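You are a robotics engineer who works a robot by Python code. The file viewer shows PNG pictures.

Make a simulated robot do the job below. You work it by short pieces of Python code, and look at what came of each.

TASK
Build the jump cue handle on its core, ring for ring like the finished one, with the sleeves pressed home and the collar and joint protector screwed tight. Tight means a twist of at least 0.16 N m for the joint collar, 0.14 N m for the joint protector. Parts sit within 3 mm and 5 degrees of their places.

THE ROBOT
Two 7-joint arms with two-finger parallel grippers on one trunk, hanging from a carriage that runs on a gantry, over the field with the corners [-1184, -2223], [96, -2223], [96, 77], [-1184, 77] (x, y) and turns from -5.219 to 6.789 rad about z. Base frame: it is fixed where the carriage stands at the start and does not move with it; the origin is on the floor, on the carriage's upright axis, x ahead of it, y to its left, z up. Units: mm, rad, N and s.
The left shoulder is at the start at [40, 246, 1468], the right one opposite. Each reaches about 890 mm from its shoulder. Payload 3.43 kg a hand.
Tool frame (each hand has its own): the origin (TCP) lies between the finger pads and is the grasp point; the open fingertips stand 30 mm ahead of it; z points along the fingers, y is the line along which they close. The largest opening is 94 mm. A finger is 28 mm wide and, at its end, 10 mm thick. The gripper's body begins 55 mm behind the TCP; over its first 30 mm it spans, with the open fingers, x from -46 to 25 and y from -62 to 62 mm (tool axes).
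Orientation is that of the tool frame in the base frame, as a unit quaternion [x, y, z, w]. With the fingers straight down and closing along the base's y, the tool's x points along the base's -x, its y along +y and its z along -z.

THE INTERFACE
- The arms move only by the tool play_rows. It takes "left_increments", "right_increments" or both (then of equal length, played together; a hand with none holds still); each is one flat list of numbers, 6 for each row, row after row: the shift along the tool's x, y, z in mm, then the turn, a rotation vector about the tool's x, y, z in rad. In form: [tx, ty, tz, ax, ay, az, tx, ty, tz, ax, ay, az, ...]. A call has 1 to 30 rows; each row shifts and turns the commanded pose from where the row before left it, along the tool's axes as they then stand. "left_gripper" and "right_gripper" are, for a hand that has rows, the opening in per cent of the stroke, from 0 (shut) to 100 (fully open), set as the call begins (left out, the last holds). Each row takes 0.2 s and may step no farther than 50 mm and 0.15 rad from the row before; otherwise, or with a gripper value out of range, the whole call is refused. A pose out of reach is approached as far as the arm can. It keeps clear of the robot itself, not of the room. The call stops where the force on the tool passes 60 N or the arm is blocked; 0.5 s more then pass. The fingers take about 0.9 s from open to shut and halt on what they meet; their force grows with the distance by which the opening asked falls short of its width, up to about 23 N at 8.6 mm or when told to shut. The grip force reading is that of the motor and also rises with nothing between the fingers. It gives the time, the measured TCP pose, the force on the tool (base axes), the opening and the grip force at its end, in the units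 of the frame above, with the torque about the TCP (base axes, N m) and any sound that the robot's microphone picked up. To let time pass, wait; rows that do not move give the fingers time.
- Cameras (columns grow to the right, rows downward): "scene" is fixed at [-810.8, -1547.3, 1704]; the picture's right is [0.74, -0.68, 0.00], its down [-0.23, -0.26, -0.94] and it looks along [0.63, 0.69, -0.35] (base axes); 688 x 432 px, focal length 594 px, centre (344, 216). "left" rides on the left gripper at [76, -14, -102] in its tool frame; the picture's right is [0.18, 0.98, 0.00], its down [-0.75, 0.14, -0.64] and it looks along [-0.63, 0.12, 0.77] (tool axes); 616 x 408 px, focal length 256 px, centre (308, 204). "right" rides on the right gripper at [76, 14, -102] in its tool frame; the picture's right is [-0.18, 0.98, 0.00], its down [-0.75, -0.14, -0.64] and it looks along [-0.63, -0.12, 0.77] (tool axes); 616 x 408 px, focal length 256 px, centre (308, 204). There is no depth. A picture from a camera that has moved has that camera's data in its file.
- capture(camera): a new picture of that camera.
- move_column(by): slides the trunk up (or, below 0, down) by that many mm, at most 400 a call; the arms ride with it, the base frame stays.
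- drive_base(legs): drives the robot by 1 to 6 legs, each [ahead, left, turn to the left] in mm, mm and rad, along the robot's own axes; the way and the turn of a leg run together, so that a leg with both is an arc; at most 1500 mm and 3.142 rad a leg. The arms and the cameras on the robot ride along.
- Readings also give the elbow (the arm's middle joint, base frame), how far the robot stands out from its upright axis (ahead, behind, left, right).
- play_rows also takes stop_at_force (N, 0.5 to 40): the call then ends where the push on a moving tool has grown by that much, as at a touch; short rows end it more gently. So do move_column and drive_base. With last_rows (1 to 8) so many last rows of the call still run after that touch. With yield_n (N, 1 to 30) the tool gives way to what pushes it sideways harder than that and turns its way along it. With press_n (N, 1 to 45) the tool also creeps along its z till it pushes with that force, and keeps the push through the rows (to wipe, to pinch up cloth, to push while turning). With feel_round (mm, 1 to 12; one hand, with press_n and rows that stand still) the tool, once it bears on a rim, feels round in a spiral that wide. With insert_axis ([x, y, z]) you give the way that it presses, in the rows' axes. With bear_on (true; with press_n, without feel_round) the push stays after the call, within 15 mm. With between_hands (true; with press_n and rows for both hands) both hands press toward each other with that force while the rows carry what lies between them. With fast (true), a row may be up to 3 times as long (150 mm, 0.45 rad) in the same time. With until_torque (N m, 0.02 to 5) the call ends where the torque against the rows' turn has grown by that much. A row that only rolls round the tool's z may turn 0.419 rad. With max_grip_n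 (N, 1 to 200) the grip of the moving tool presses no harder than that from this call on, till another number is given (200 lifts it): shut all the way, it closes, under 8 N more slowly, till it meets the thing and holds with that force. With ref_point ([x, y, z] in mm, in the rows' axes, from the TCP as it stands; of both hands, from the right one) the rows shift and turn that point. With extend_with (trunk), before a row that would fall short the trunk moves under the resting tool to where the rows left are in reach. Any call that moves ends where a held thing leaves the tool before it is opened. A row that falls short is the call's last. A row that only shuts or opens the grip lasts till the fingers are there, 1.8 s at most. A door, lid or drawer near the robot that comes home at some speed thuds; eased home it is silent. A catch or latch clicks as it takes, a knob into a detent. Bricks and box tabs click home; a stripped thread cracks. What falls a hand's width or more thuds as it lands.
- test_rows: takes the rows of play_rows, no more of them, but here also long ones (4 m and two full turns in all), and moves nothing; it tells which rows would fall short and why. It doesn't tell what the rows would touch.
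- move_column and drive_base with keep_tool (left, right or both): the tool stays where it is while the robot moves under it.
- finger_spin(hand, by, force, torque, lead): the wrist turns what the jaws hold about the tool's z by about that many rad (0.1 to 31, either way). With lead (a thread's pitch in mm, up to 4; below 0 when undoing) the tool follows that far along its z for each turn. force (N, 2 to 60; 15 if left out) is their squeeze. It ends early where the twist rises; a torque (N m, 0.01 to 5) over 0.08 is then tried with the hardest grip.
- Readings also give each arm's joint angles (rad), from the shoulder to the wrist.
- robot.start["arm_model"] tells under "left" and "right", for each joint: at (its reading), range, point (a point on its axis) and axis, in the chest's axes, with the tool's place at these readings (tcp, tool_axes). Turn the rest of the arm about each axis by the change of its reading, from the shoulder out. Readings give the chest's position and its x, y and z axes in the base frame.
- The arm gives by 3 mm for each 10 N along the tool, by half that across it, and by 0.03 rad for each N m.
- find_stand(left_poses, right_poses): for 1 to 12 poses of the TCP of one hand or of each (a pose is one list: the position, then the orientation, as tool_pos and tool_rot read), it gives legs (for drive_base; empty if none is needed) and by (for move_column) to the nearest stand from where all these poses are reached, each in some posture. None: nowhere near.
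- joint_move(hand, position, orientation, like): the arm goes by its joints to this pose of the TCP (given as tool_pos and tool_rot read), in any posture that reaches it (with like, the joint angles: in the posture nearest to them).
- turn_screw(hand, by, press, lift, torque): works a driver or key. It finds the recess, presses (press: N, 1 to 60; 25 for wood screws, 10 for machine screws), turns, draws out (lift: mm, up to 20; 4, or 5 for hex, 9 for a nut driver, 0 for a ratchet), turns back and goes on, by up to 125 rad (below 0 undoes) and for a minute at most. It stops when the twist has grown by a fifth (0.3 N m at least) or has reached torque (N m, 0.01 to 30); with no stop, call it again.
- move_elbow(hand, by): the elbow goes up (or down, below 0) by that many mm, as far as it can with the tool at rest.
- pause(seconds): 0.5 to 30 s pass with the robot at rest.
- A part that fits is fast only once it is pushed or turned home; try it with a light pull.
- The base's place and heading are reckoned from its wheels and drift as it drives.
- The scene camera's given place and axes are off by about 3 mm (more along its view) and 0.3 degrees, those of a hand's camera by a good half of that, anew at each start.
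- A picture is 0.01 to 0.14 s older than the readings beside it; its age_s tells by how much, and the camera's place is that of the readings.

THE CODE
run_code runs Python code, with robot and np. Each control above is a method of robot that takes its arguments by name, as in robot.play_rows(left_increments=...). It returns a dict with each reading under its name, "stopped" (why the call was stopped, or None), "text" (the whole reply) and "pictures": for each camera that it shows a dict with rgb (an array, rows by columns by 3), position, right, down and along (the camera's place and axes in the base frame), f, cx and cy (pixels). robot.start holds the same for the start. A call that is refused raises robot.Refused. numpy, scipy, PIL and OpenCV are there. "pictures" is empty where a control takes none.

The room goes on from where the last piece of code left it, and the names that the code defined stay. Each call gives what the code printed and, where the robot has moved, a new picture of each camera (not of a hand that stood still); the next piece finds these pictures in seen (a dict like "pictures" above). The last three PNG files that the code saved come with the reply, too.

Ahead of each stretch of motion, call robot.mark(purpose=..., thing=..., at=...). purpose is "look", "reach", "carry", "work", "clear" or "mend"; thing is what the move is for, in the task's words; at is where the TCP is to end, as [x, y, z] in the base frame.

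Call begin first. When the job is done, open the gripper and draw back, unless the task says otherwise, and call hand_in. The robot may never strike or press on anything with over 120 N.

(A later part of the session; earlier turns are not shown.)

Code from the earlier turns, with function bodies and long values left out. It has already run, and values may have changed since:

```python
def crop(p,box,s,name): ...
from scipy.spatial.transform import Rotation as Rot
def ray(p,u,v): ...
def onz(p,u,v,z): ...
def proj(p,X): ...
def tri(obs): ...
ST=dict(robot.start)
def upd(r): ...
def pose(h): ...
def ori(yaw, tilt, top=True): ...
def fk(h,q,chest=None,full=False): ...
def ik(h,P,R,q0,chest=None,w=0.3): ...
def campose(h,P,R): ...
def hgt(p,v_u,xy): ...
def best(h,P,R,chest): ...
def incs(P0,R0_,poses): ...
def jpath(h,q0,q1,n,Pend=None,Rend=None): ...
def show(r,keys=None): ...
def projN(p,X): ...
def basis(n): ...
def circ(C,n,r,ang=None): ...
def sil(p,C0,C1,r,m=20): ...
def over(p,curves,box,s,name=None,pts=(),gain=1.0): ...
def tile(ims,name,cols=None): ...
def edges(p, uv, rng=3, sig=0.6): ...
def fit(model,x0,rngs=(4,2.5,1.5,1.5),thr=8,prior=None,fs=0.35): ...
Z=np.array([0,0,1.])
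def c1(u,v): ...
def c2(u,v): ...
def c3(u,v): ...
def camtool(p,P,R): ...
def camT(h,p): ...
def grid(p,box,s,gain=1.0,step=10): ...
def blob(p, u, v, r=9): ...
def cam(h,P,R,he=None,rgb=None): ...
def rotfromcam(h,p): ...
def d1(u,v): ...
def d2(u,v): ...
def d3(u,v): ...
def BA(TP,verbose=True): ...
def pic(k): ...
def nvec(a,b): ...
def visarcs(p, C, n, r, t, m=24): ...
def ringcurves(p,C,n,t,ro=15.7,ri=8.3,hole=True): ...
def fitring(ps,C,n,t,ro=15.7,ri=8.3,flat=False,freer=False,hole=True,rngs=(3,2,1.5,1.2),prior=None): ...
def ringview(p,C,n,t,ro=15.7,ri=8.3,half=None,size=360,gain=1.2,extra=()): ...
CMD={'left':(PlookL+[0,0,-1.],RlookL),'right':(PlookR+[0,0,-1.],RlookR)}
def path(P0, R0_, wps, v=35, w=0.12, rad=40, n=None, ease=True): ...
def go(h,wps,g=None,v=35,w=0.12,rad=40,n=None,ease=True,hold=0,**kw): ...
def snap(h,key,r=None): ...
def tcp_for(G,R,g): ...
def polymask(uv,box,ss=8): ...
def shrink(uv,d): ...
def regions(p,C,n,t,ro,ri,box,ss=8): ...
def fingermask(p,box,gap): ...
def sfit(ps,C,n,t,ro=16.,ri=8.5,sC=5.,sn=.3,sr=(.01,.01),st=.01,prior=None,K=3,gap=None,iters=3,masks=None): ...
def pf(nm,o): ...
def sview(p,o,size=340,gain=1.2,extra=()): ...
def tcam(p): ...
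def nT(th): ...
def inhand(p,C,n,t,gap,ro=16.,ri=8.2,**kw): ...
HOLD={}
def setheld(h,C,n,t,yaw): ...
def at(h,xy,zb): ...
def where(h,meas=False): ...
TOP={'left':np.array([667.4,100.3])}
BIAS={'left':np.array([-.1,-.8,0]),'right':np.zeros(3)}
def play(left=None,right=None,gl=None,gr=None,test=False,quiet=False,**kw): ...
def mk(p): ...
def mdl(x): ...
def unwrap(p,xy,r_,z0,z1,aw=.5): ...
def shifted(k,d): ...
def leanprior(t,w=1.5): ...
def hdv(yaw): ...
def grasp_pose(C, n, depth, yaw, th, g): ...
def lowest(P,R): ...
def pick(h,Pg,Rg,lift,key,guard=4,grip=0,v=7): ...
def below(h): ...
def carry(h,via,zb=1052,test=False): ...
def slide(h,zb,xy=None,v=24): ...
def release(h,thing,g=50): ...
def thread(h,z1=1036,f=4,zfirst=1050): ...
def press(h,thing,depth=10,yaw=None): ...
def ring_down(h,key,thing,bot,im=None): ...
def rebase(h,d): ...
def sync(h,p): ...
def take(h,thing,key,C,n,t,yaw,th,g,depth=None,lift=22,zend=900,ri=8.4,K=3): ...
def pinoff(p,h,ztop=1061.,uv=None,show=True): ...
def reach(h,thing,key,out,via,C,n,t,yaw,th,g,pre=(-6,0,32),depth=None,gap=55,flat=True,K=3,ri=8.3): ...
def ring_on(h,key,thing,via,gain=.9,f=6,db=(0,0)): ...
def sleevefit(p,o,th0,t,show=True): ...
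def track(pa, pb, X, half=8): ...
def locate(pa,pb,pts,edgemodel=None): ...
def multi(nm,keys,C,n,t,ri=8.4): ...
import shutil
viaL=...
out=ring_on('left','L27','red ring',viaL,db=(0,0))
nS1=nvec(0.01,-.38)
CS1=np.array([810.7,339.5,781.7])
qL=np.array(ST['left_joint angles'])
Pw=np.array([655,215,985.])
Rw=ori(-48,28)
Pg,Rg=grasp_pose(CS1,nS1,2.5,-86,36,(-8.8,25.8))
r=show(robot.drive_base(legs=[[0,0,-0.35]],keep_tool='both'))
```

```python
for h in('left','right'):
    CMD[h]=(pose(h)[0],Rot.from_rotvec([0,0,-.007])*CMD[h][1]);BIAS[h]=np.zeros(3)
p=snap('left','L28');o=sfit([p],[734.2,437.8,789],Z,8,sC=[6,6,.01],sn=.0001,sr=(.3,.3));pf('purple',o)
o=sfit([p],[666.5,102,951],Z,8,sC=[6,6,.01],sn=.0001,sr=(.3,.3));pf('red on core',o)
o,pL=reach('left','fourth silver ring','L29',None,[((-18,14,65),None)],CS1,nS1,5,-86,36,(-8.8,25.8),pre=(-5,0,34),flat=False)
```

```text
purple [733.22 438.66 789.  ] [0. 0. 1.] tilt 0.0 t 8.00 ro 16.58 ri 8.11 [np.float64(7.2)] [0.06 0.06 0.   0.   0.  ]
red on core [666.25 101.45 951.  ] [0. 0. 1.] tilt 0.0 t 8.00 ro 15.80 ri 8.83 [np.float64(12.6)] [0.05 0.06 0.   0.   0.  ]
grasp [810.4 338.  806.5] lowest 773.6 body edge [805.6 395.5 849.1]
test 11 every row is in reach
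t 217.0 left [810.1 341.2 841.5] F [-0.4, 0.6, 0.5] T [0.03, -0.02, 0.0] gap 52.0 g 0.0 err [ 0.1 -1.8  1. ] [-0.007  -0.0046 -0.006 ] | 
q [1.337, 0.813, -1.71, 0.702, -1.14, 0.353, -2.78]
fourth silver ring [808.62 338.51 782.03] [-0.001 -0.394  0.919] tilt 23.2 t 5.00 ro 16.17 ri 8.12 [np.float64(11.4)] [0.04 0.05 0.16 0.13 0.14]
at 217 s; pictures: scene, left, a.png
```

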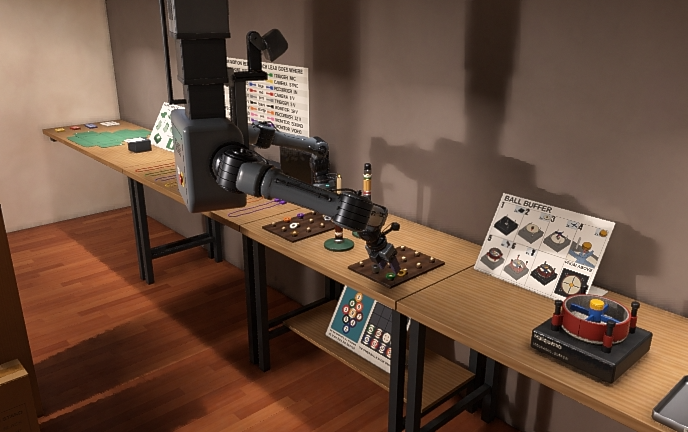

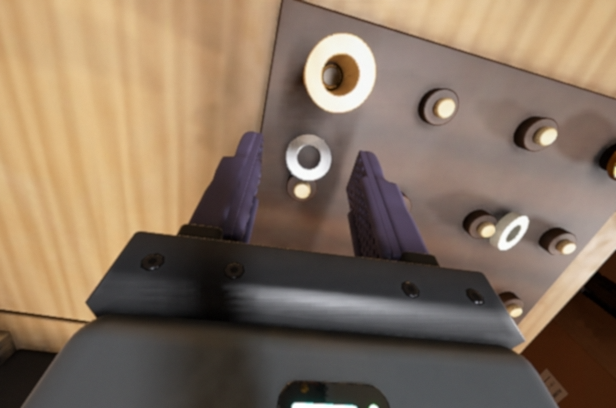

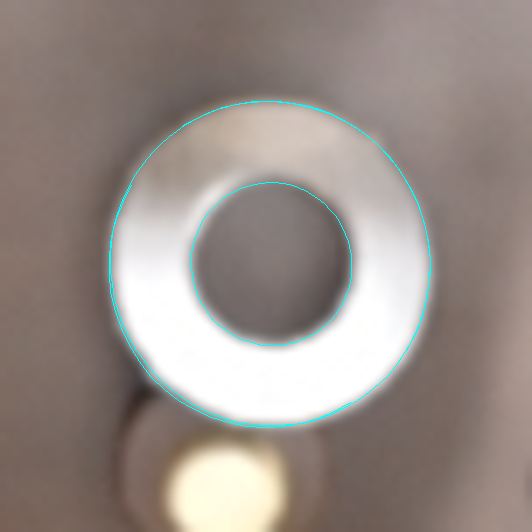

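```python
def take(h,thing,key,C,n,t,yaw,th,g,depth=None,lift=22,zend=900,ri=8.4,K=3,ldir=None):
    depth=t/2 if depth is None else depth
    Pg,Rg=grasp_pose(C,n,depth,yaw,th,g);print('grasp',Pg.round(1),'lowest',lowest(Pg,Rg))
    robot.mark(purpose='reach',thing=thing,at=Pg.tolist())
    r,Pg=pick(h,Pg,Rg,0,key)
    if r[h+'_finger_gap']<20: print('nothing gripped');return None
    robot.mark(purpose='carry',thing=thing,at=tcp_for([666.8,102,zend],ori(40 if h=='right' else -40,th),g).tolist())
    r=go(h,[(Pg+np.array(n if ldir is None else ldir)*lift,Rg)],v=14,ease=False)
    p=snap(h,key);ex=np.array([g[0],0,g[1]])+depth*nT(th);print('expected',ex.round(2))
    o,c=inhand(p,ex,nT(th),t,r[h+'_finger_gap'],ri=ri,sn=.02,sC=1.,sr=(.15,.3),K=K)
    sview(c,o,600,1.2).save('b.png');return o
o=take('left','fourth silver ring','L30',o['C'],nvec(0,-.385),5,-86,36,(-8.5,25.3),zend=960,lift=28,ldir=Z)
if o is not None:
    TOP['left']=np.array([666.8,101.8]);setheld('left',o['C']*[1,0,1],nT(36),5,-48);print(below('left'))
    viaL=[(np.array([790,345,930.]),ori(-78,18)),(np.array([690,235,1070.]),ori(-55,32))]
    t=carry('left',viaL,test=True)
```

```text
grasp [808.  337.  806.3] lowest 773.1
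t 218.8 left [808.9 335.9 804.4] F [-2.3, -0.9, 2.4] T [-0.01, 0.12, 0.06] gap 52.2 g 0.3 err [ 0.9 -1.1 -1.9] [-0.008   0.0022 -0.0055] | 
t 219.9 left [809.7 337.  804.9] F [0.7, 1.6, 2.9] T [0.03, 0.01, -0.01] gap 30.1 g 23.3 err [ 1.7 -0.  -1.4] [-0.0036 -0.0047 -0.0046] | 
t 220.7 left [809.6 335.9 832.5] F [1.0, 0.0, 0.0] T [0.01, 0.01, 0.01] gap 30.1 g 23.2 err [ 1.6 -1.1 -1.8] [-0.0064 -0.0048 -0.0047] | 
expected [-7.03  0.   23.28]
inhand C [-7.22  0.04 22.78] theta 37.5 ny 0.002 ro 16.14 ri 8.42 [np.float64(14.4)] [0.15 0.05 0.22 0.17 0.23]
4.83133779097743
test 18 every row is in reach
at 221 s; pictures: scene, left, b.png
```

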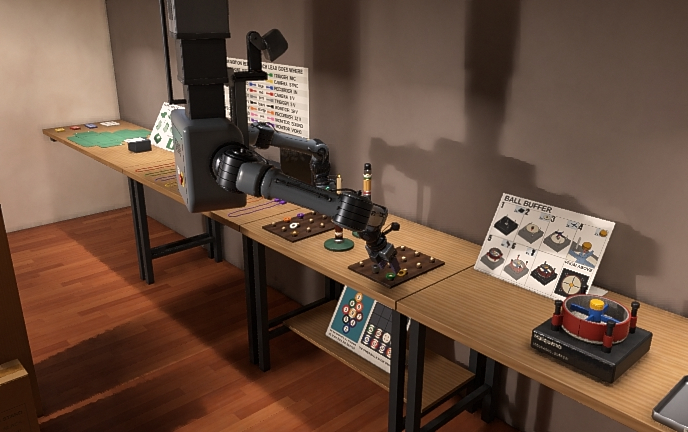

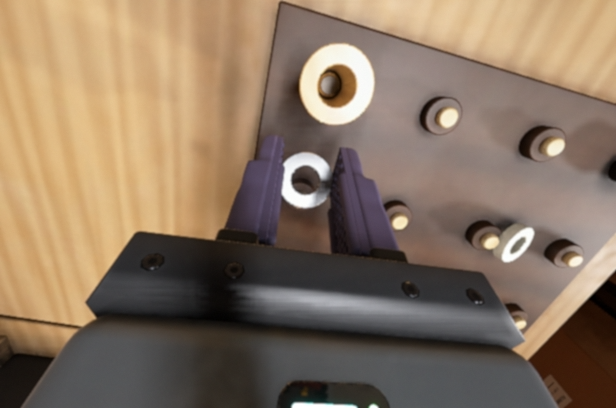

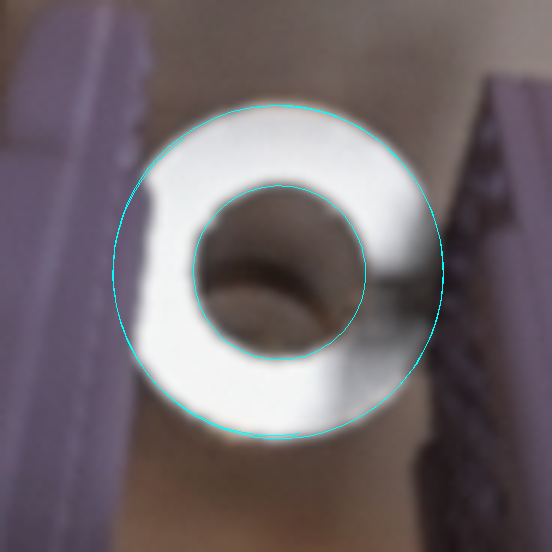

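```python
setheld('left',o['C']*[1,0,1],nT(36.5),5,-48)
out=ring_on('left','L31','fourth silver ring',viaL,db=(0,0))
print(ST['left_joint angles'])
```

```text
t 224.8 left [ 661.8  110.5 1080.1] F [-0.2, -0.3, 0.3] T [0.04, -0.02, -0.01] gap 30.1 g 23.1 err [0.2 2.9 0.5] [-0.0082 -0.0042 -0.0063] | 
pin [309.41 176.09   5.93   5.62  -0.48] offset [ 0.67 -2.84] pin at [667.75 101.62]
t 226.1 left [ 661.5  108.7 1061.3] F [-1.3, 2.5, 0.8] T [0.06, 0.04, -0.02] gap 30.1 g 23.2 err [-0.9  0.8 -2.3] [-0.0074 -0.0024 -0.0066] | 
  bottom at [ 667.59  102.19 1036.  ] [ 666.71  102.7  1033.75]
t 227.6 left [661.3 107.8 984.8] F [-0.9, 4.2, 1.5] T [0.1, 0.01, 0.0] gap 30.1 g 22.8 err [-1.1 -0.1 -1.1] [-0.0029 -0.0017 -0.0049] | 
  bottom at [667.59 102.19 958.34] [666.5  101.94 957.22]
t 228.4 left [662.3 106.6 984.3] F [0.1, 0.3, 0.3] T [-0.02, -0.01, -0.02] gap 52.0 g 0.0 err [-0.1 -1.3 -1.6] [-0.0029 -0.0017 -0.0049] | 
[1.346, 1.124, -1.456, 2.068, -0.923, -0.365, -1.276]
at 228 s; pictures: scene, left, a.png
```

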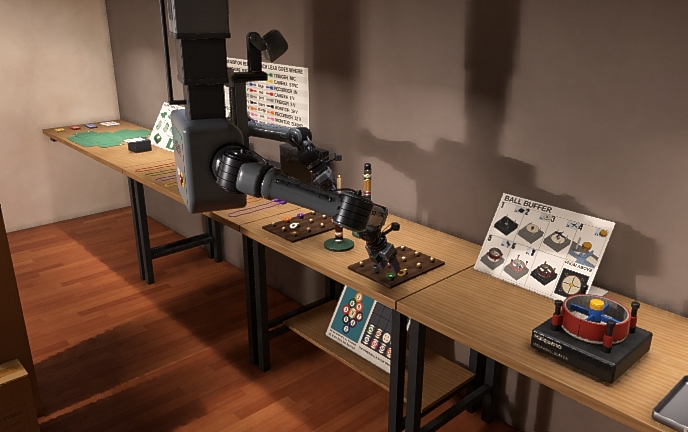

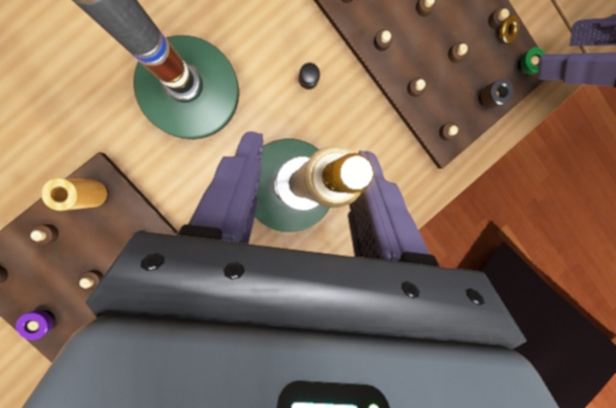

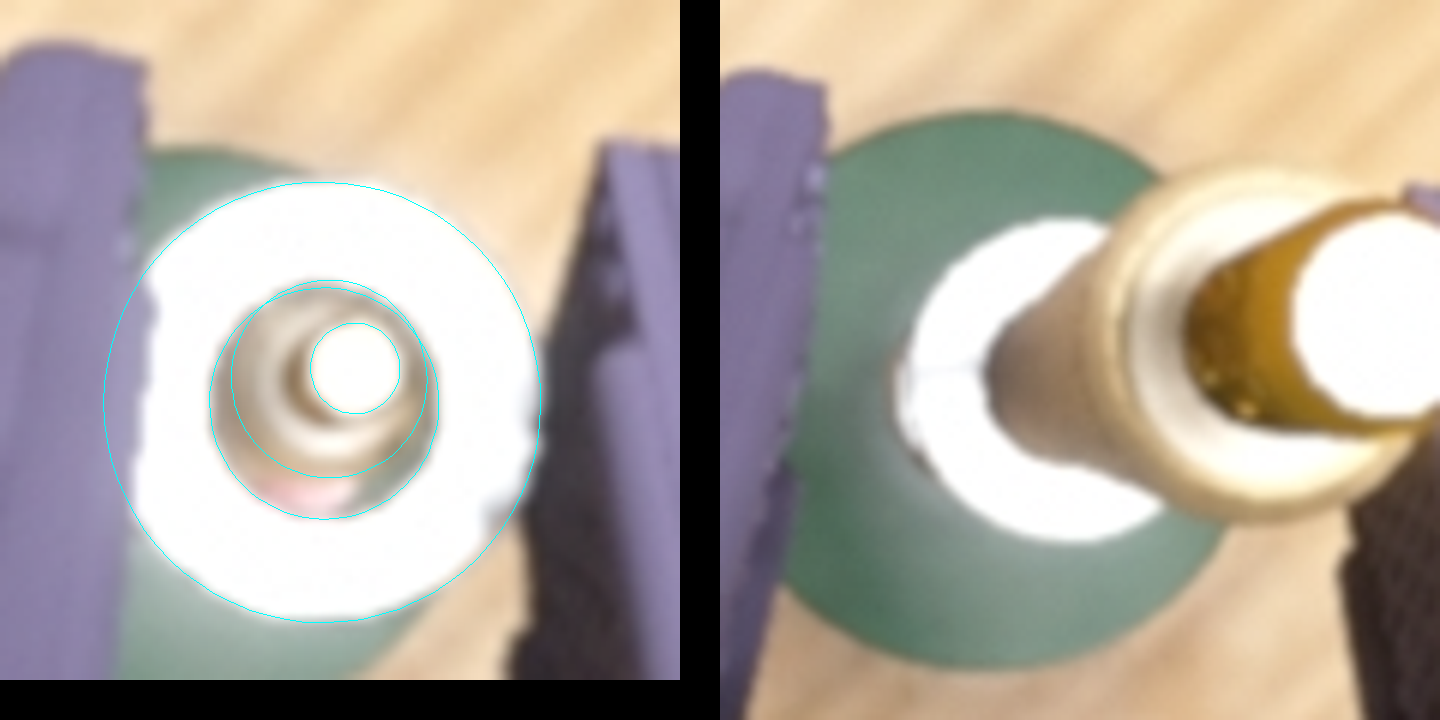

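```python
STACK=956.
o,pL=reach('left','maple sleeve','L32',(out[0]-[0,0,15],out[1]),[((-60,-15,75),None)],[809.3,287.3,827],Z,46,-30,35,(-2,20),pre=(-10,0,46),depth=14,gap=58,K=2)
```

```text
grasp [800.8 292.2 830.5] lowest 797.9 body edge [740.8 326.8 849.2]
test 12 every row is in reach
t 231.3 left [793.5 295.3 873.7] F [-0.1, 0.1, 0.9] T [-0.02, 0.03, -0.02] gap 54.8 g 0.1 err [ 1.4 -1.9 -2.8] [-0.0111 -0.0008 -0.0079] | 
q [1.197, 1.232, -1.576, 1.55, -0.59, -0.155, -1.534]
maple sleeve [809.39 287.38 827.  ] [0. 0. 1.] tilt 0.0 t 46.00 ro 16.10 ri 8.38 [np.float64(9.5)] [0.02 0.02 0.   0.   0.  ]
at 231 s; pictures: scene, left, a.png
```

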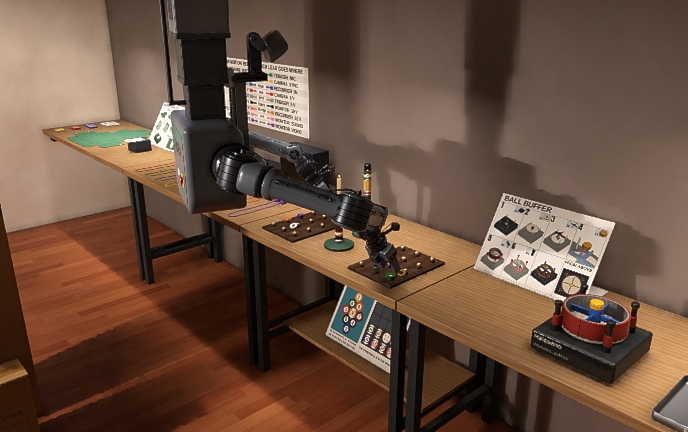

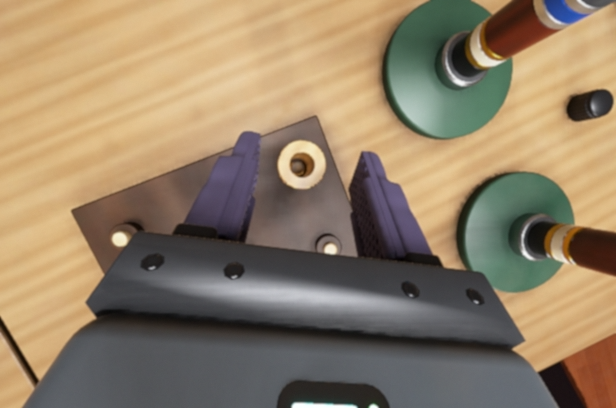

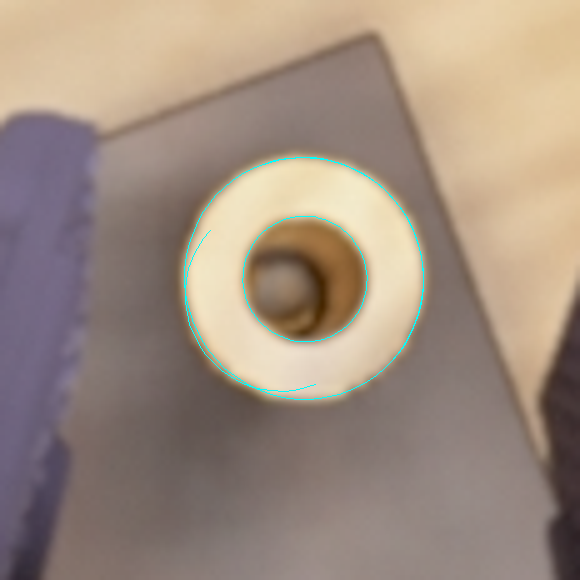

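```python
CMD['left']=(CMD['left'][0],Rot.from_rotvec([-.008,-.002,-.006])*CMD['left'][1])
CMD['right']=(CMD['right'][0],Rot.from_rotvec([.008,.005,-.005])*CMD['right'][1])
o=take('left','maple sleeve','L33',o['C'],Z,46,-30,35,(-2,20),depth=14,lift=26,zend=988,K=2)
if o is not None:
    print('axis from the reading',pic('L33g')['R'].inv().apply(Z),nT(35))
    TOP['left']=np.array([667.0,100.8]);setheld('left',o['C']*[1,0,1],nT(35),46,-45);print(below('left'))
    viaL=[(np.array([740,260,1040.]),ori(-36,35))]
    t=carry('left',viaL,test=True)
    if 'every row' in t:
        r=carry('left',viaL);p=snap('left','L34');o2,c=inhand(p,o['C'],nT(35),46,r['left_finger_gap'],ri=8.4,sn=.02,sC=1.,sr=(.15,.3),K=2)
        d,im=pinoff(p,'left',1061.5);print(where('left'),where('left',1));tile([sview(c,o2,680,1.2),im],'a.png')
```

```text
grasp [800.9 292.3 830.5] lowest 797.9
t 233.5 left [801.8 290.7 831.1] F [0.2, 0.8, 0.1] T [0.02, 0.03, -0.01] gap 54.8 g 0.1 err [ 0.9 -1.6  0.6] [ 0.0006  0.0032 -0.0002] | 
t 234.5 left [801.8 290.8 831.1] F [-0.6, -1.0, -0.1] T [0.0, -0.05, -0.03] gap 30.5 g 23.1 err [ 0.9 -1.5  0.6] [ 0.0006  0.0032 -0.0002] | 
t 235.3 left [801.1 291.1 856.8] F [0.0, 0.0, -0.1] T [-0.02, 0.01, -0.02] gap 30.5 g 22.4 err [ 0.2 -1.2  0.3] [0.0025 0.0027 0.0003] | 
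expected [6.03 0.   8.53]
inhand C [5.24 0.01 8.32] theta 33.7 ny 0.036 ro 16.00 ri 8.44 [np.float64(13.8)] [0.12 0.04 0.19 0.08 0.07]
axis from the reading [ 5.71407773e-01  3.62791501e-04 -8.20666208e-01] [ 0.57357644  0.         -0.81915204]
-17.2047481380149
test 17 every row is in reach
t 239.2 left [ 661.4  105.7 1102.4] F [0.1, 0.3, 0.1] T [-0.03, -0.01, -0.01] gap 30.2 g 22.4 err [ 0.8 -1.5  0.6] [ 0.0009 -0.0015 -0.0043] | 
inhand C [ 5.23 -0.09  8.28] theta 35.1 ny -0.010 ro 15.90 ri 8.43 [np.float64(11.5)] [0.15 0.04 0.22 0.09 0.09]
pin [ 3.0217e+02  1.8085e+02  5.2700e+00  5.1200e+00 -1.5000e-01] offset [-1.26  1.91] pin at [666.59 101.25]
[ 667.   100.8 1052. ] [ 667.86   99.3  1052.59]
at 239 s; pictures: scene, left, b.png, a.png
```

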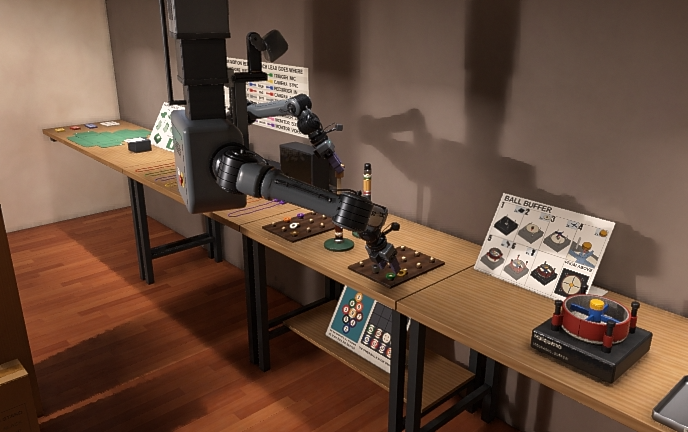

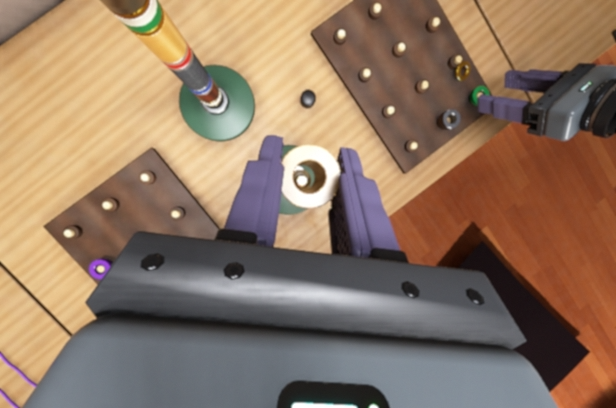

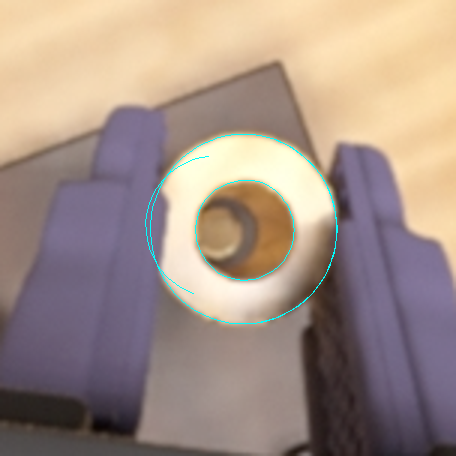

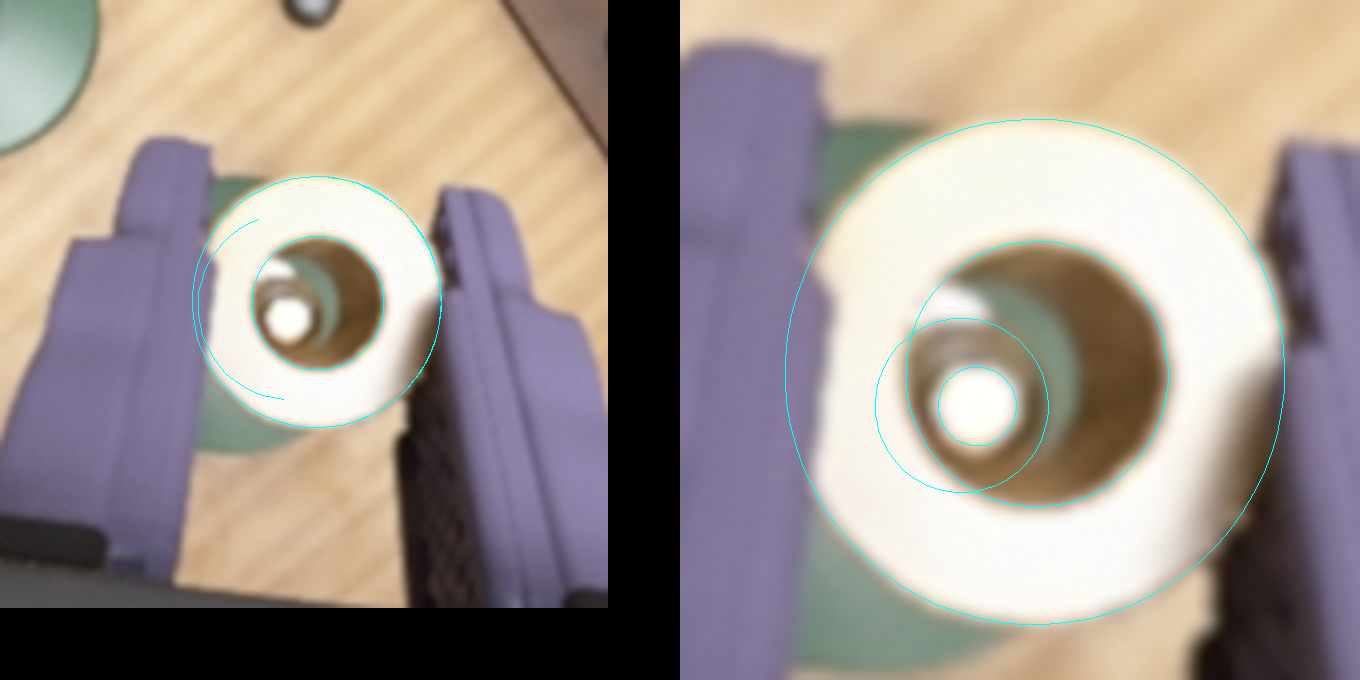

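```python
H=HOLD['left'];Ct=p['P']+p['R'].apply(H['C']);nw=p['R'].apply(H['n']);Cb=Ct-nw*46
c=tcam(p);v=p['position']-Cb;a,b_,_=basis(nw);an=np.arctan2(v@b_,v@a)
def mdl(x): return [(p,circ(Cb+np.r_[x,0],nw,8.45,an+np.pi+np.linspace(-1.4,1.2,30)))]
x,res,obs=fit(mdl,[0,0],rngs=(2,1.5));print(x,res)
X=onz(p,302.17,180.85,1061.5);print('offset',(X-Cb)[:2]-x)
over(p,[circ(Cb,nw,8.45),circ(X,Z,3.2),circ(X-Z*17,Z,7.8)],(285,155,330,200),18,'a.png',pts=obs[0][0],gain=1.2)
```

```text
[-0.20905939 -0.11690619] 0.08885969336588097
offset [-1.05263776  2.02405961]
at 239 s; pictures: a.png
```

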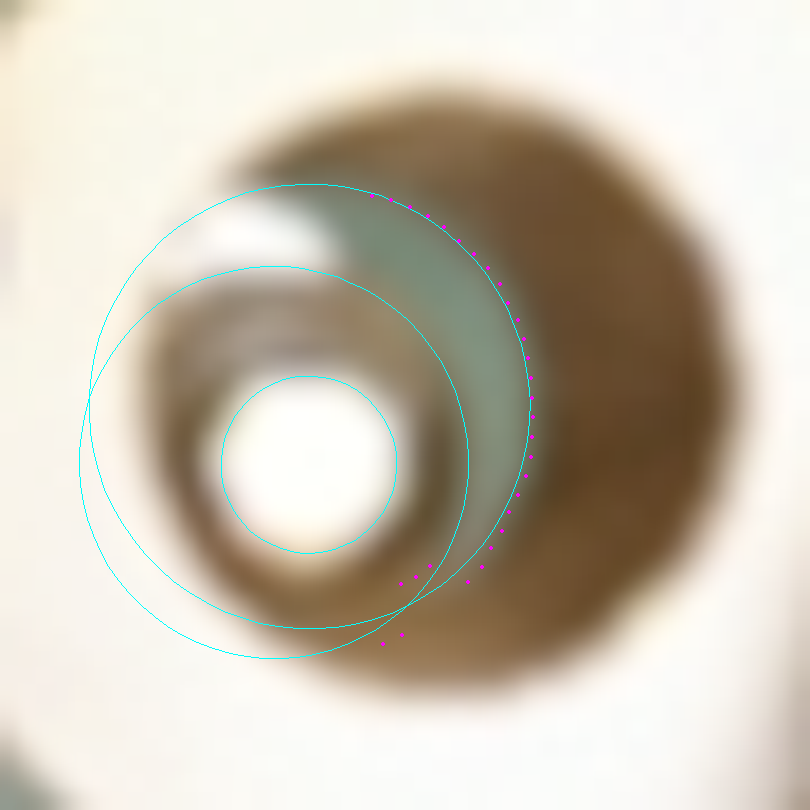

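```python
sync('left',p);TOP['left']=where('left')[:2]+[-1.15,2.0]
r=thread('left',z1=1026,f=7)
if not r['stopped']:
    F=np.array(r['left_force'])[:2];TOP['left']=TOP['left']+np.clip(.3*F,-.8,.8)
    r=slide('left',972,v=16)
    r=go('left',[at('left',TOP['left'],946)],v=4,ease=False,stop_at_force=6);print(where('left'),where('left',1))
    if r['stopped'] and where('left',1)[2]<966: r=press('left','maple sleeve',9)
p=snap('left','L35');over(p,[],(255,120,375,240),6,'a.png',gain=1.1)
```

```text
t 241.0 left [ 659.5  108.8 1076.1] F [0.2, 0.1, -0.4] T [-0.02, -0.02, -0.01] gap 30.2 g 23.0 err [-0.7  1.1  0.3] [ 0.0026  0.0026 -0.004 ] | 
  bottom at [ 666.66  101.29 1026.  ] [ 665.76  102.49 1026.26]
t 242.5 left [ 658.9  108.1 1021.7] F [0.2, -0.2, -0.1] T [-0.01, -0.01, -0.02] gap 30.2 g 22.7 err [-1.4  0.4 -0.1] [ 0.0026  0.0026 -0.004 ] | 
  bottom at [666.72 101.32 972.  ] [665.16 101.79 971.86]
t 244.3 left [ 659.5  109.  1006.4] F [0.4, -0.5, 1.2] T [-0.02, -0.01, -0.02] gap 30.2 g 23.4 err [-0.8  1.3 -0.1] [ 0.0018  0.0008 -0.0038] | heard: snap / stopped in row 6 (left hand): the force on the tool changed by as much as was asked; the commanded pose now lies on the row's line, as far along as the tool got
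[666.72 101.32 956.7 ] [665.84 102.66 956.57]
t 245.7 left [ 659.2  109.2 1006.1] F [1.8, -3.0, 16.4] T [-0.09, -0.01, -0.04] gap 30.1 g 22.6 err [ 1.3 -0.9  8.6] [-0.0066 -0.0114 -0.0007] | 
  pressed: bottom at [666.17 102.45 956.41]
t 246.5 left [ 659.4  109.1 1006.2] F [-0.2, 0.2, 3.1] T [-0.17, -0.12, -0.02] gap 30.2 g 23.4 err [-0.9  1.4 -0.3] [-0.0047 -0.0033 -0.0032] | 
  eased: bottom at [665.95 102.44 956.44]
at 246 s; pictures: scene, left, a.png
```

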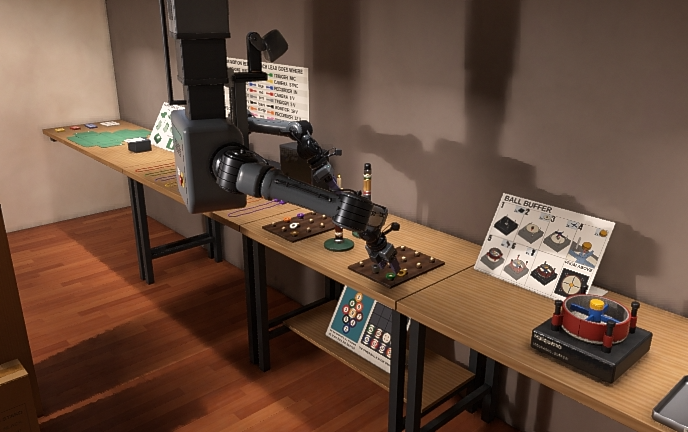

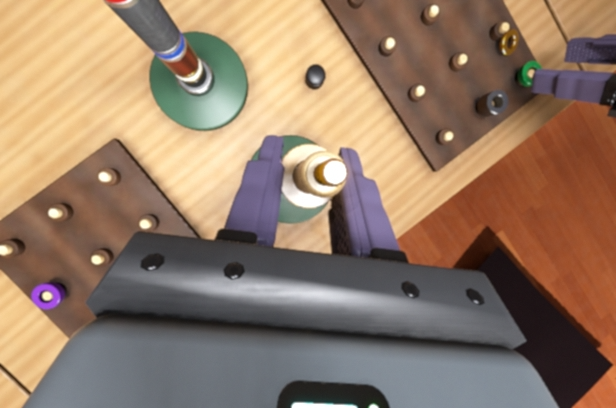

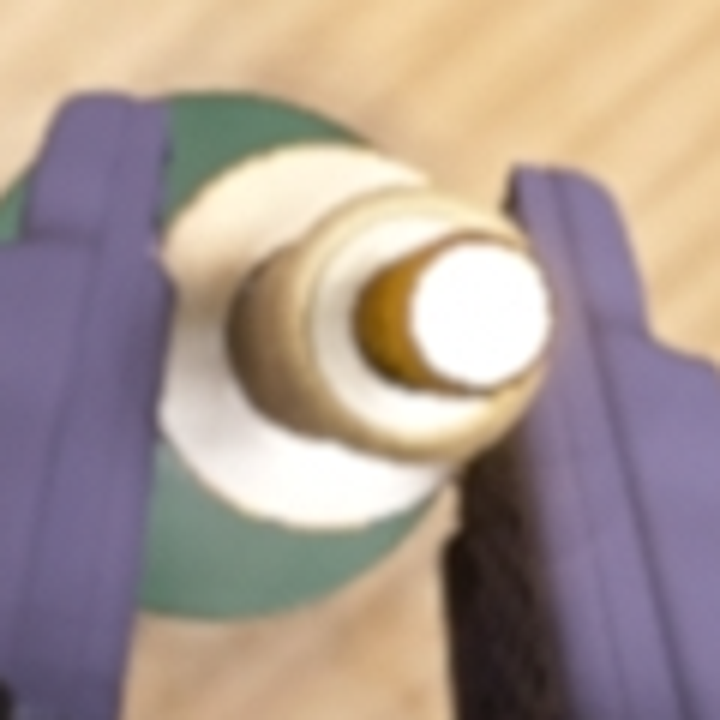

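```python
out=release('left','maple sleeve',55);STACK=1002.4
o,pL=reach('left','third gold ring','L36',(out[0]-[0,0,30],out[1]),[((10,-25,85),None)],[583.8,287.7,786],Z,5,-25,35,(-7,24.5),pre=(-5,0,32),ri=8.5)
```

```text
t 247.2 left [ 659.7  108.9 1006.4] F [0.1, 1.1, 0.3] T [-0.04, 0.02, 0.0] gap 52.3 g 0.1 err [-0.6  1.2 -0.1] [ 0.0001  0.0016 -0.0044] | 
grasp [576.3 291.2 807.6] lowest 775.0 body edge [513.5 320.5 826.3]
test 11 every row is in reach
t 249.8 left [572.2 294.5 839.2] F [-0.6, -0.1, 0.0] T [0.0, -0.01, 0.0] gap 52.3 g 0.0 err [ 0.5  1.2 -0.4] [ 0.0007  0.0009 -0.0011] | 
q [0.967, 1.555, -1.766, 2.222, -0.199, -0.609, -1.511]
third gold ring [584.37 287.27 786.  ] [0. 0. 1.] tilt 0.0 t 5.00 ro 16.10 ri 8.16 [np.float64(8.7)] [0.02 0.02 0.   0.   0.  ]
at 250 s; pictures: scene, left, a.png
```

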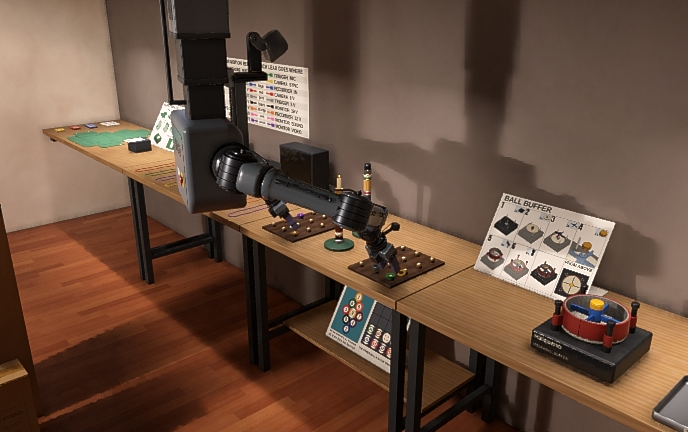

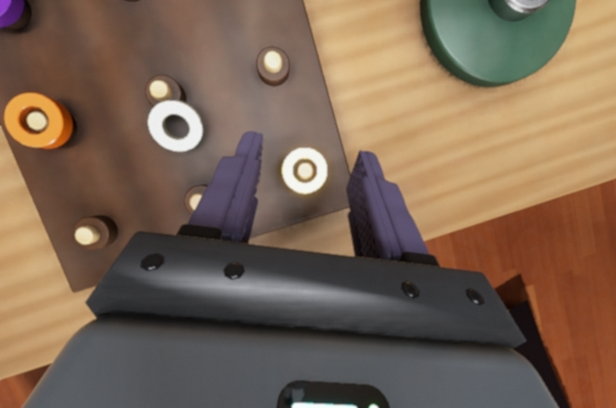

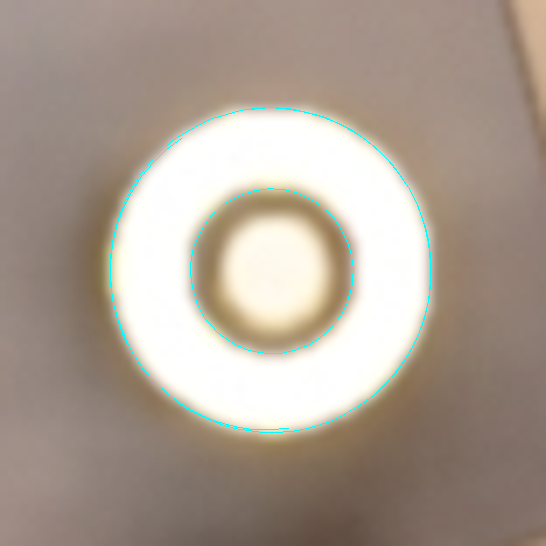

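```python
o=take('left','third gold ring','L37',o['C'],Z,5,-25,35,(-7,24.5),zend=1012)
if o is not None and abs(o['n'][1])<.08:
    TOP['left']=np.array([666.3,101.6]);setheld('left',o['C']*[1,0,1],nT(35),5,-45);print(below('left'))
    viaL=[(np.array([600,245,1020.]),ori(-34,35))]
    if 'every row' in carry('left',viaL,test=True): out=ring_on('left','L38','third gold ring',viaL,gain=1.0)
```

```text
grasp [576.8 290.8 807.6] lowest 775.0
t 251.6 left [576.2 289.8 806.7] F [0.3, 0.8, 0.5] T [-0.03, 0.01, 0.0] gap 52.3 g 0.0 err [-0.6 -1.  -0.9] [ 0.0007  0.0009 -0.0011] | 
t 252.6 left [576.5 290.1 807.2] F [-0.1, -0.4, 0.8] T [0.0, -0.01, 0.02] gap 31.0 g 23.3 err [-0.3 -0.7 -0.4] [ 0.0007  0.0009 -0.0011] | 
t 253.4 left [576.8 290.4 830.8] F [0.4, 0.5, -0.1] T [-0.02, -0.02, -0.03] gap 31.0 g 22.9 err [-0.  -0.4  1.2] [ 0.0013  0.0033 -0.0009] | 
expected [-5.57  0.   22.45]
inhand C [-5.53 -0.09 23.01] theta 35.1 ny -0.012 ro 16.22 ri 8.27 [np.float64(14.8)] [0.12 0.04 0.19 0.17 0.22]
5.5807020330848935
test 16 every row is in reach
t 257.0 left [ 658.8  106.2 1078.7] F [0.7, 0.0, 0.9] T [-0.02, 0.0, -0.01] gap 31.0 g 23.3 err [-1.4 -1.5 -0.3] [ 0.0038  0.0021 -0.0017] | 
pin [3.0380e+02 1.7748e+02 5.8700e+00 5.1000e+00 4.0000e-02] offset [1.25 1.28] pin at [666.12 101.43]
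t 258.5 left [ 661.1  108.6 1063.3] F [0.5, -0.2, 0.4] T [0.04, 0.03, -0.01] gap 31.0 g 22.8 err [1.  1.1 0.3] [ 0.0038  0.0021 -0.0017] | 
  bottom at [ 666.18  101.35 1036.  ] [ 667.16  102.56 1036.24]
t 259.7 left [ 660.9  107.2 1037.3] F [-0.3, -0.3, 0.0] T [0.0, 0.02, -0.02] gap 31.0 g 23.1 err [ 0.8 -0.3 -0.2] [ 0.0027  0.0046 -0.0025] | 
  bottom at [ 666.18  101.35 1010.48] [ 666.89  101.13 1010.23]
t 260.4 left [ 660.9  107.2 1037.3] F [-0.8, 0.1, 1.3] T [0.0, -0.01, 0.0] gap 51.6 g 0.0 err [ 0.8 -0.3 -0.2] [ 0.0027  0.0046 -0.0025] |
at 260 s; pictures: scene, left, b.png, a.png
```

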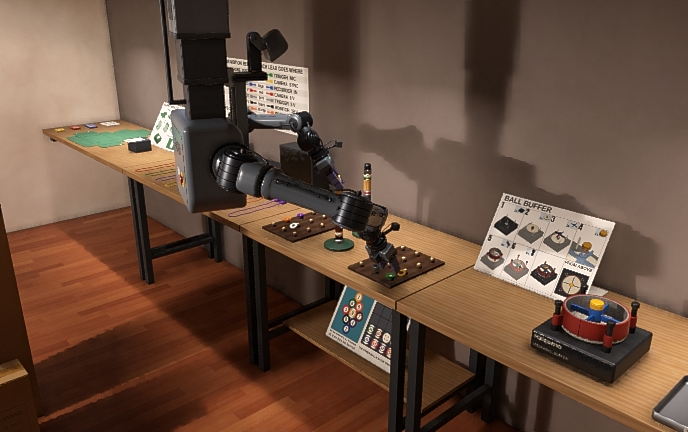

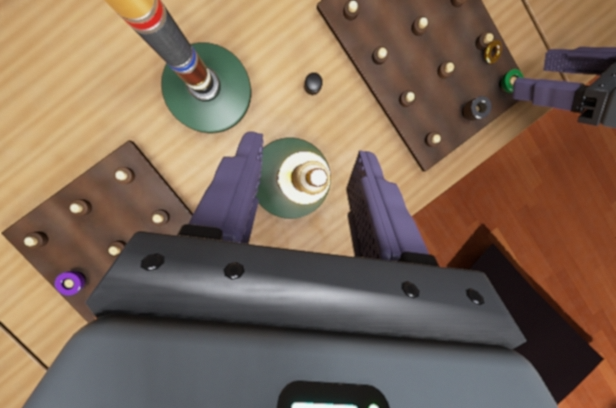

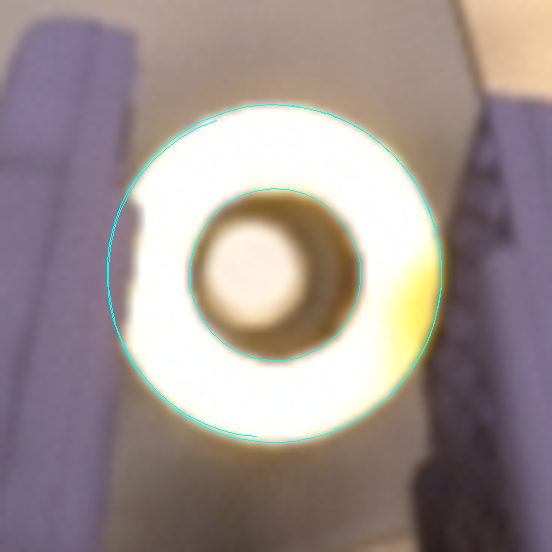

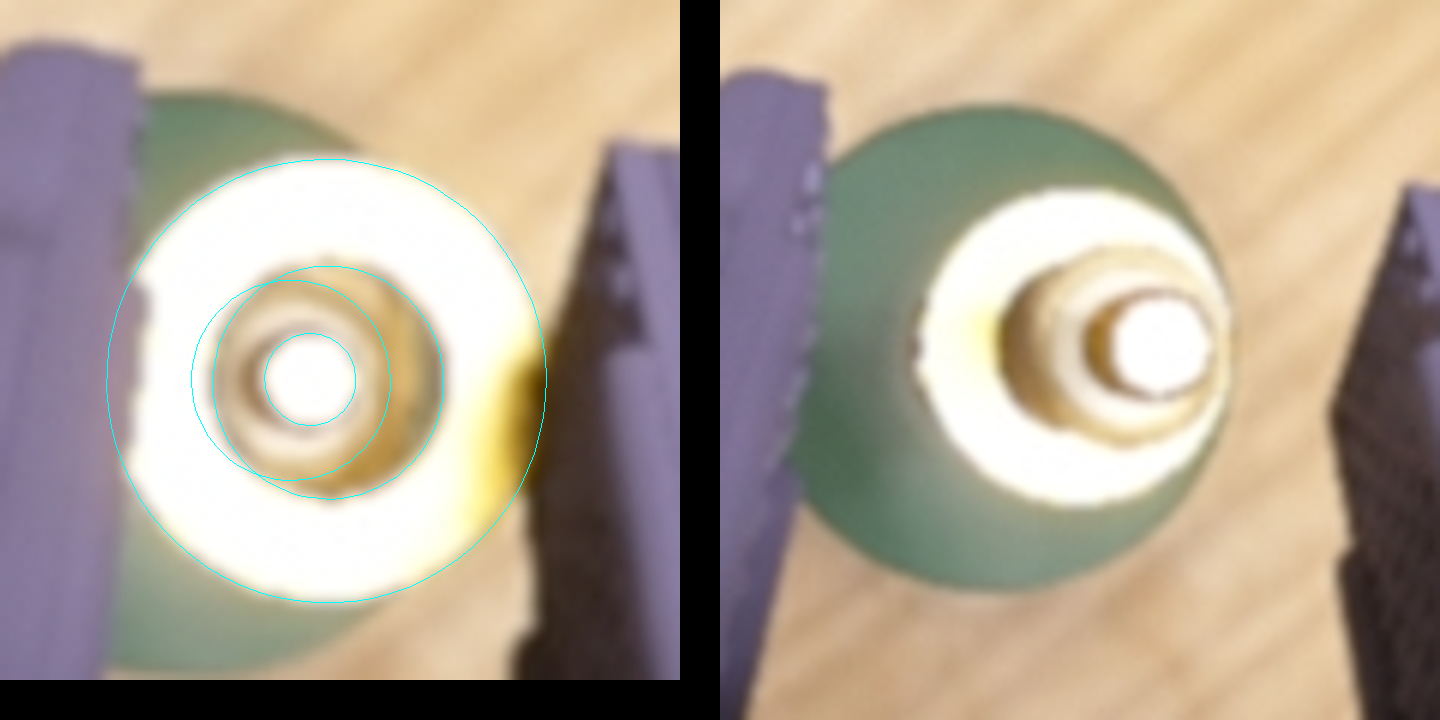

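```python
STACK=1007.4
nW1=nvec(-.41,-.02)
oW,pW=reach('left','second white ring','L39',(out[0]-[0,0,30],out[1]),[((0,-50,100),None)],[634.6,361,785.2],nW1,8,1,28,(-7,24.5),pre=(-12,0,32),flat=False)
shutil.copy('a.png','c.png')
pR=snap('right','R35');o=sfit([pR],[584,-263,789],Z,8,sC=[4,4,.01],sn=.0001,sr=(.3,.3),gap=[52]);pf('green',o);sync('right',pR)
if max(o['s'])<14 and abs(o['ro']-16)<.4:
    o=take('right','green ring','R36',o['C']-[0,0,.5],Z,8,5,33,(-5.5,23.5),zend=1020)
    if o is not None:
        TOP['right']=np.array([666.6,102.]);setheld('right',o['C']*[1,0,1],nT(33),8,30);print(below('right'))
        viaR=[(np.array([590,-190,1000.]),ori(16,33))]
        t=carry('right',viaR,test=True)
```

```text
grasp [621.2 360.5 802.1] lowest 772.3 body edge [549.5 359.3 799.4]
test 14 every row is in reach
t 263.6 left [609.1 360.7 833.9] F [-0.8, 1.9, -1.3] T [0.0, -0.02, -0.03] gap 51.6 g 0.0 err [-0.1  0.4 -0.2] [0.0031 0.0002 0.0021] | 
q [0.735, 1.471, -1.84, 2.117, 0.62, -0.883, -1.695]
second white ring [634.59 360.1  785.08] [-0.401 -0.027  0.916] tilt 23.7 t 8.00 ro 16.38 ri 7.81 [np.float64(10.6)] [0.07 0.03 0.17 0.15 0.17]
green [ 584.09 -263.37  789.  ] [0. 0. 1.] tilt 0.0 t 8.00 ro 15.82 ri 8.59 [np.float64(13.2)] [0.02 0.02 0.   0.   0.  ]
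grasp [ 575.9 -264.1  807.2] lowest 774.4
t 265.5 right [ 575.  -265.3  807. ] F [-0.2, 0.2, 1.1] T [-0.01, 0.0, 0.01] gap 51.7 g 0.1 err [-0.9 -1.2 -0.2] [ 0.0035  0.0016 -0.0007] | 
t 266.2 right [ 575.  -265.3  806.9] F [0.1, -0.4, -0.6] T [0.03, 0.03, -0.03] gap 30.0 g 22.9 err [-0.9 -1.2 -0.3] [ 0.0035  0.0016 -0.0007] | 
t 267.0 right [ 575.6 -262.9  828.5] F [0.2, 0.6, 1.0] T [0.0, 0.01, 0.02] gap 29.9 g 22.7 err [-0.3  1.2 -0.7] [ 0.0021  0.0016 -0.0031] | 
expected [-3.32  0.   20.15]
inhand C [-3.22 -0.17 19.98] theta 33.3 ny -0.015 ro 15.89 ri 8.78 [np.float64(15.1)] [0.1  0.04 0.16 0.15 0.2 ]
6.2740722438191785
test 20 every row is in reach
at 267 s; pictures: scene, right, left, a.png, c.png, b.png
```

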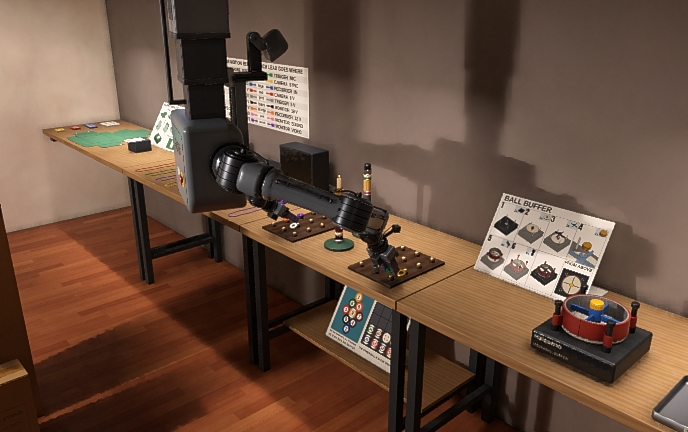

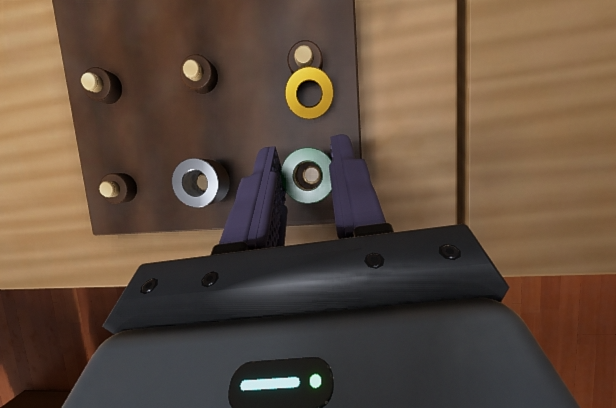

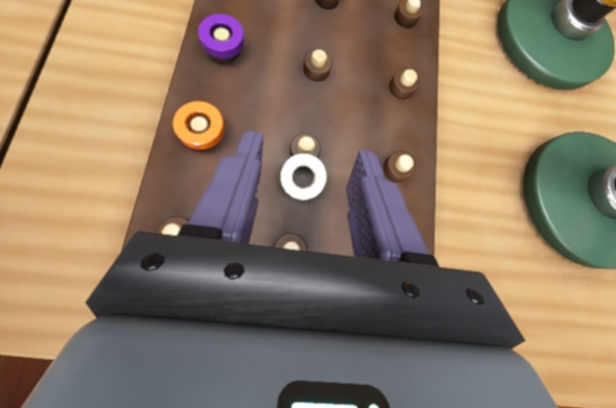

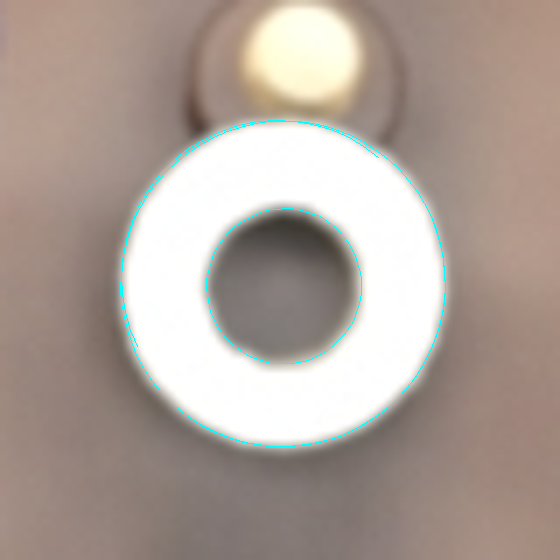

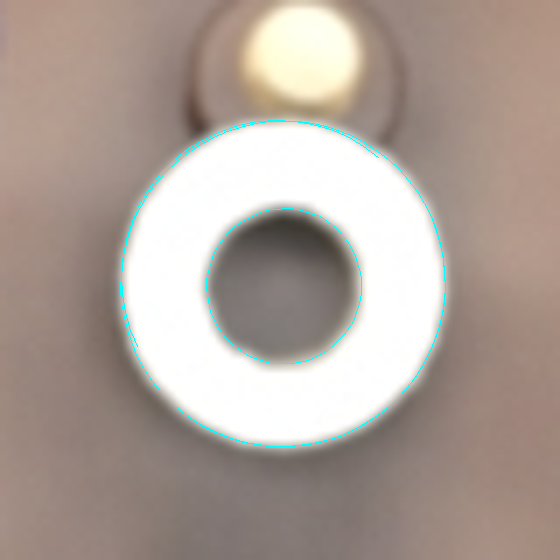

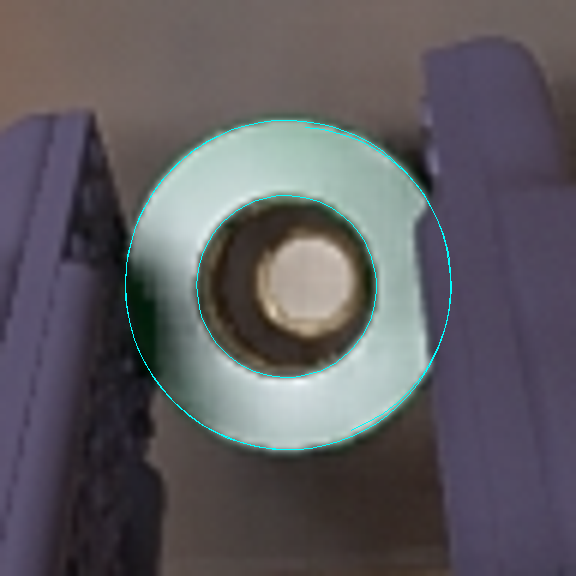

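```python
out=ring_on('right','R37','green ring',viaR,gain=1.0)
if out is not None:
    STACK=1015.4;shutil.copy('a.png','c.png')
    nG4=nvec(-.39,-.06)
    oG,pG=reach('right','fourth gold ring','R38',(out[0]-[0,0,30],out[1]),[((-5,70,110),None)],[636.3,-266.8,782],nG4,5,8,28,(-8.8,25.8),pre=(-12,0,32),flat=False,ri=8.5)
```

```text
t 271.4 right [ 660.6   97.9 1077.7] F [-1.0, -0.3, 0.2] T [0.02, -0.01, 0.01] gap 29.9 g 23.1 err [ 1.1 -0.  -0.8] [ 0.0011 -0.0031 -0.0045] | 
pin [ 3.0833e+02  1.7801e+02  5.5800e+00  5.4500e+00 -2.0000e-01] offset [-0.89 -0.97] pin at [666.9  100.98]
t 273.5 right [ 659.2   96.6 1063.6] F [0.0, 2.3, 0.0] T [0.05, 0.01, 0.02] gap 29.9 g 22.9 err [-0.5 -0.3  1.1] [ 0.0029 -0.0026 -0.0039] | 
  bottom at [ 666.79  101.02 1036.  ] [ 666.37  100.74 1037.12]
t 274.2 right [ 659.6   98.2 1043.6] F [-1.0, 2.1, 0.6] T [0.05, 0.06, 0.05] gap 29.9 g 23.7 err [-0.1  1.3  0.9] [ 0.0029 -0.0026 -0.0039] | 
  bottom at [ 666.79  101.02 1016.17] [ 666.77  102.34 1017.12]
t 275.6 right [ 659.6   98.1 1043.6] F [-0.2, -0.1, -0.9] T [0.02, -0.01, 0.0] gap 51.9 g 0.0 err [-0.1  1.2  0.9] [ 0.0024 -0.0027 -0.0021] | 
grasp [ 622.8 -268.8  802.7] lowest 772.9 body edge [ 551.8 -278.8  801.3]
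test 16 every row is in reach
t 279.3 right [ 610.  -269.9  834.4] F [-0.9, 0.9, 0.4] T [-0.03, 0.0, -0.02] gap 51.9 g 0.1 err [-0.9  0.6 -0.3] [-0.0006  0.0006  0.0026] | 
q [1.22, 0.733, -1.901, 1.613, -0.065, -0.44, -1.58]
fourth gold ring [ 636.4  -264.57  782.09] [-0.398 -0.059  0.915] tilt 23.7 t 5.00 ro 15.82 ri 8.51 [np.float64(13.6)] [0.05 0.04 0.13 0.14 0.18]
at 279 s; pictures: scene, right, c.png, a.png
```

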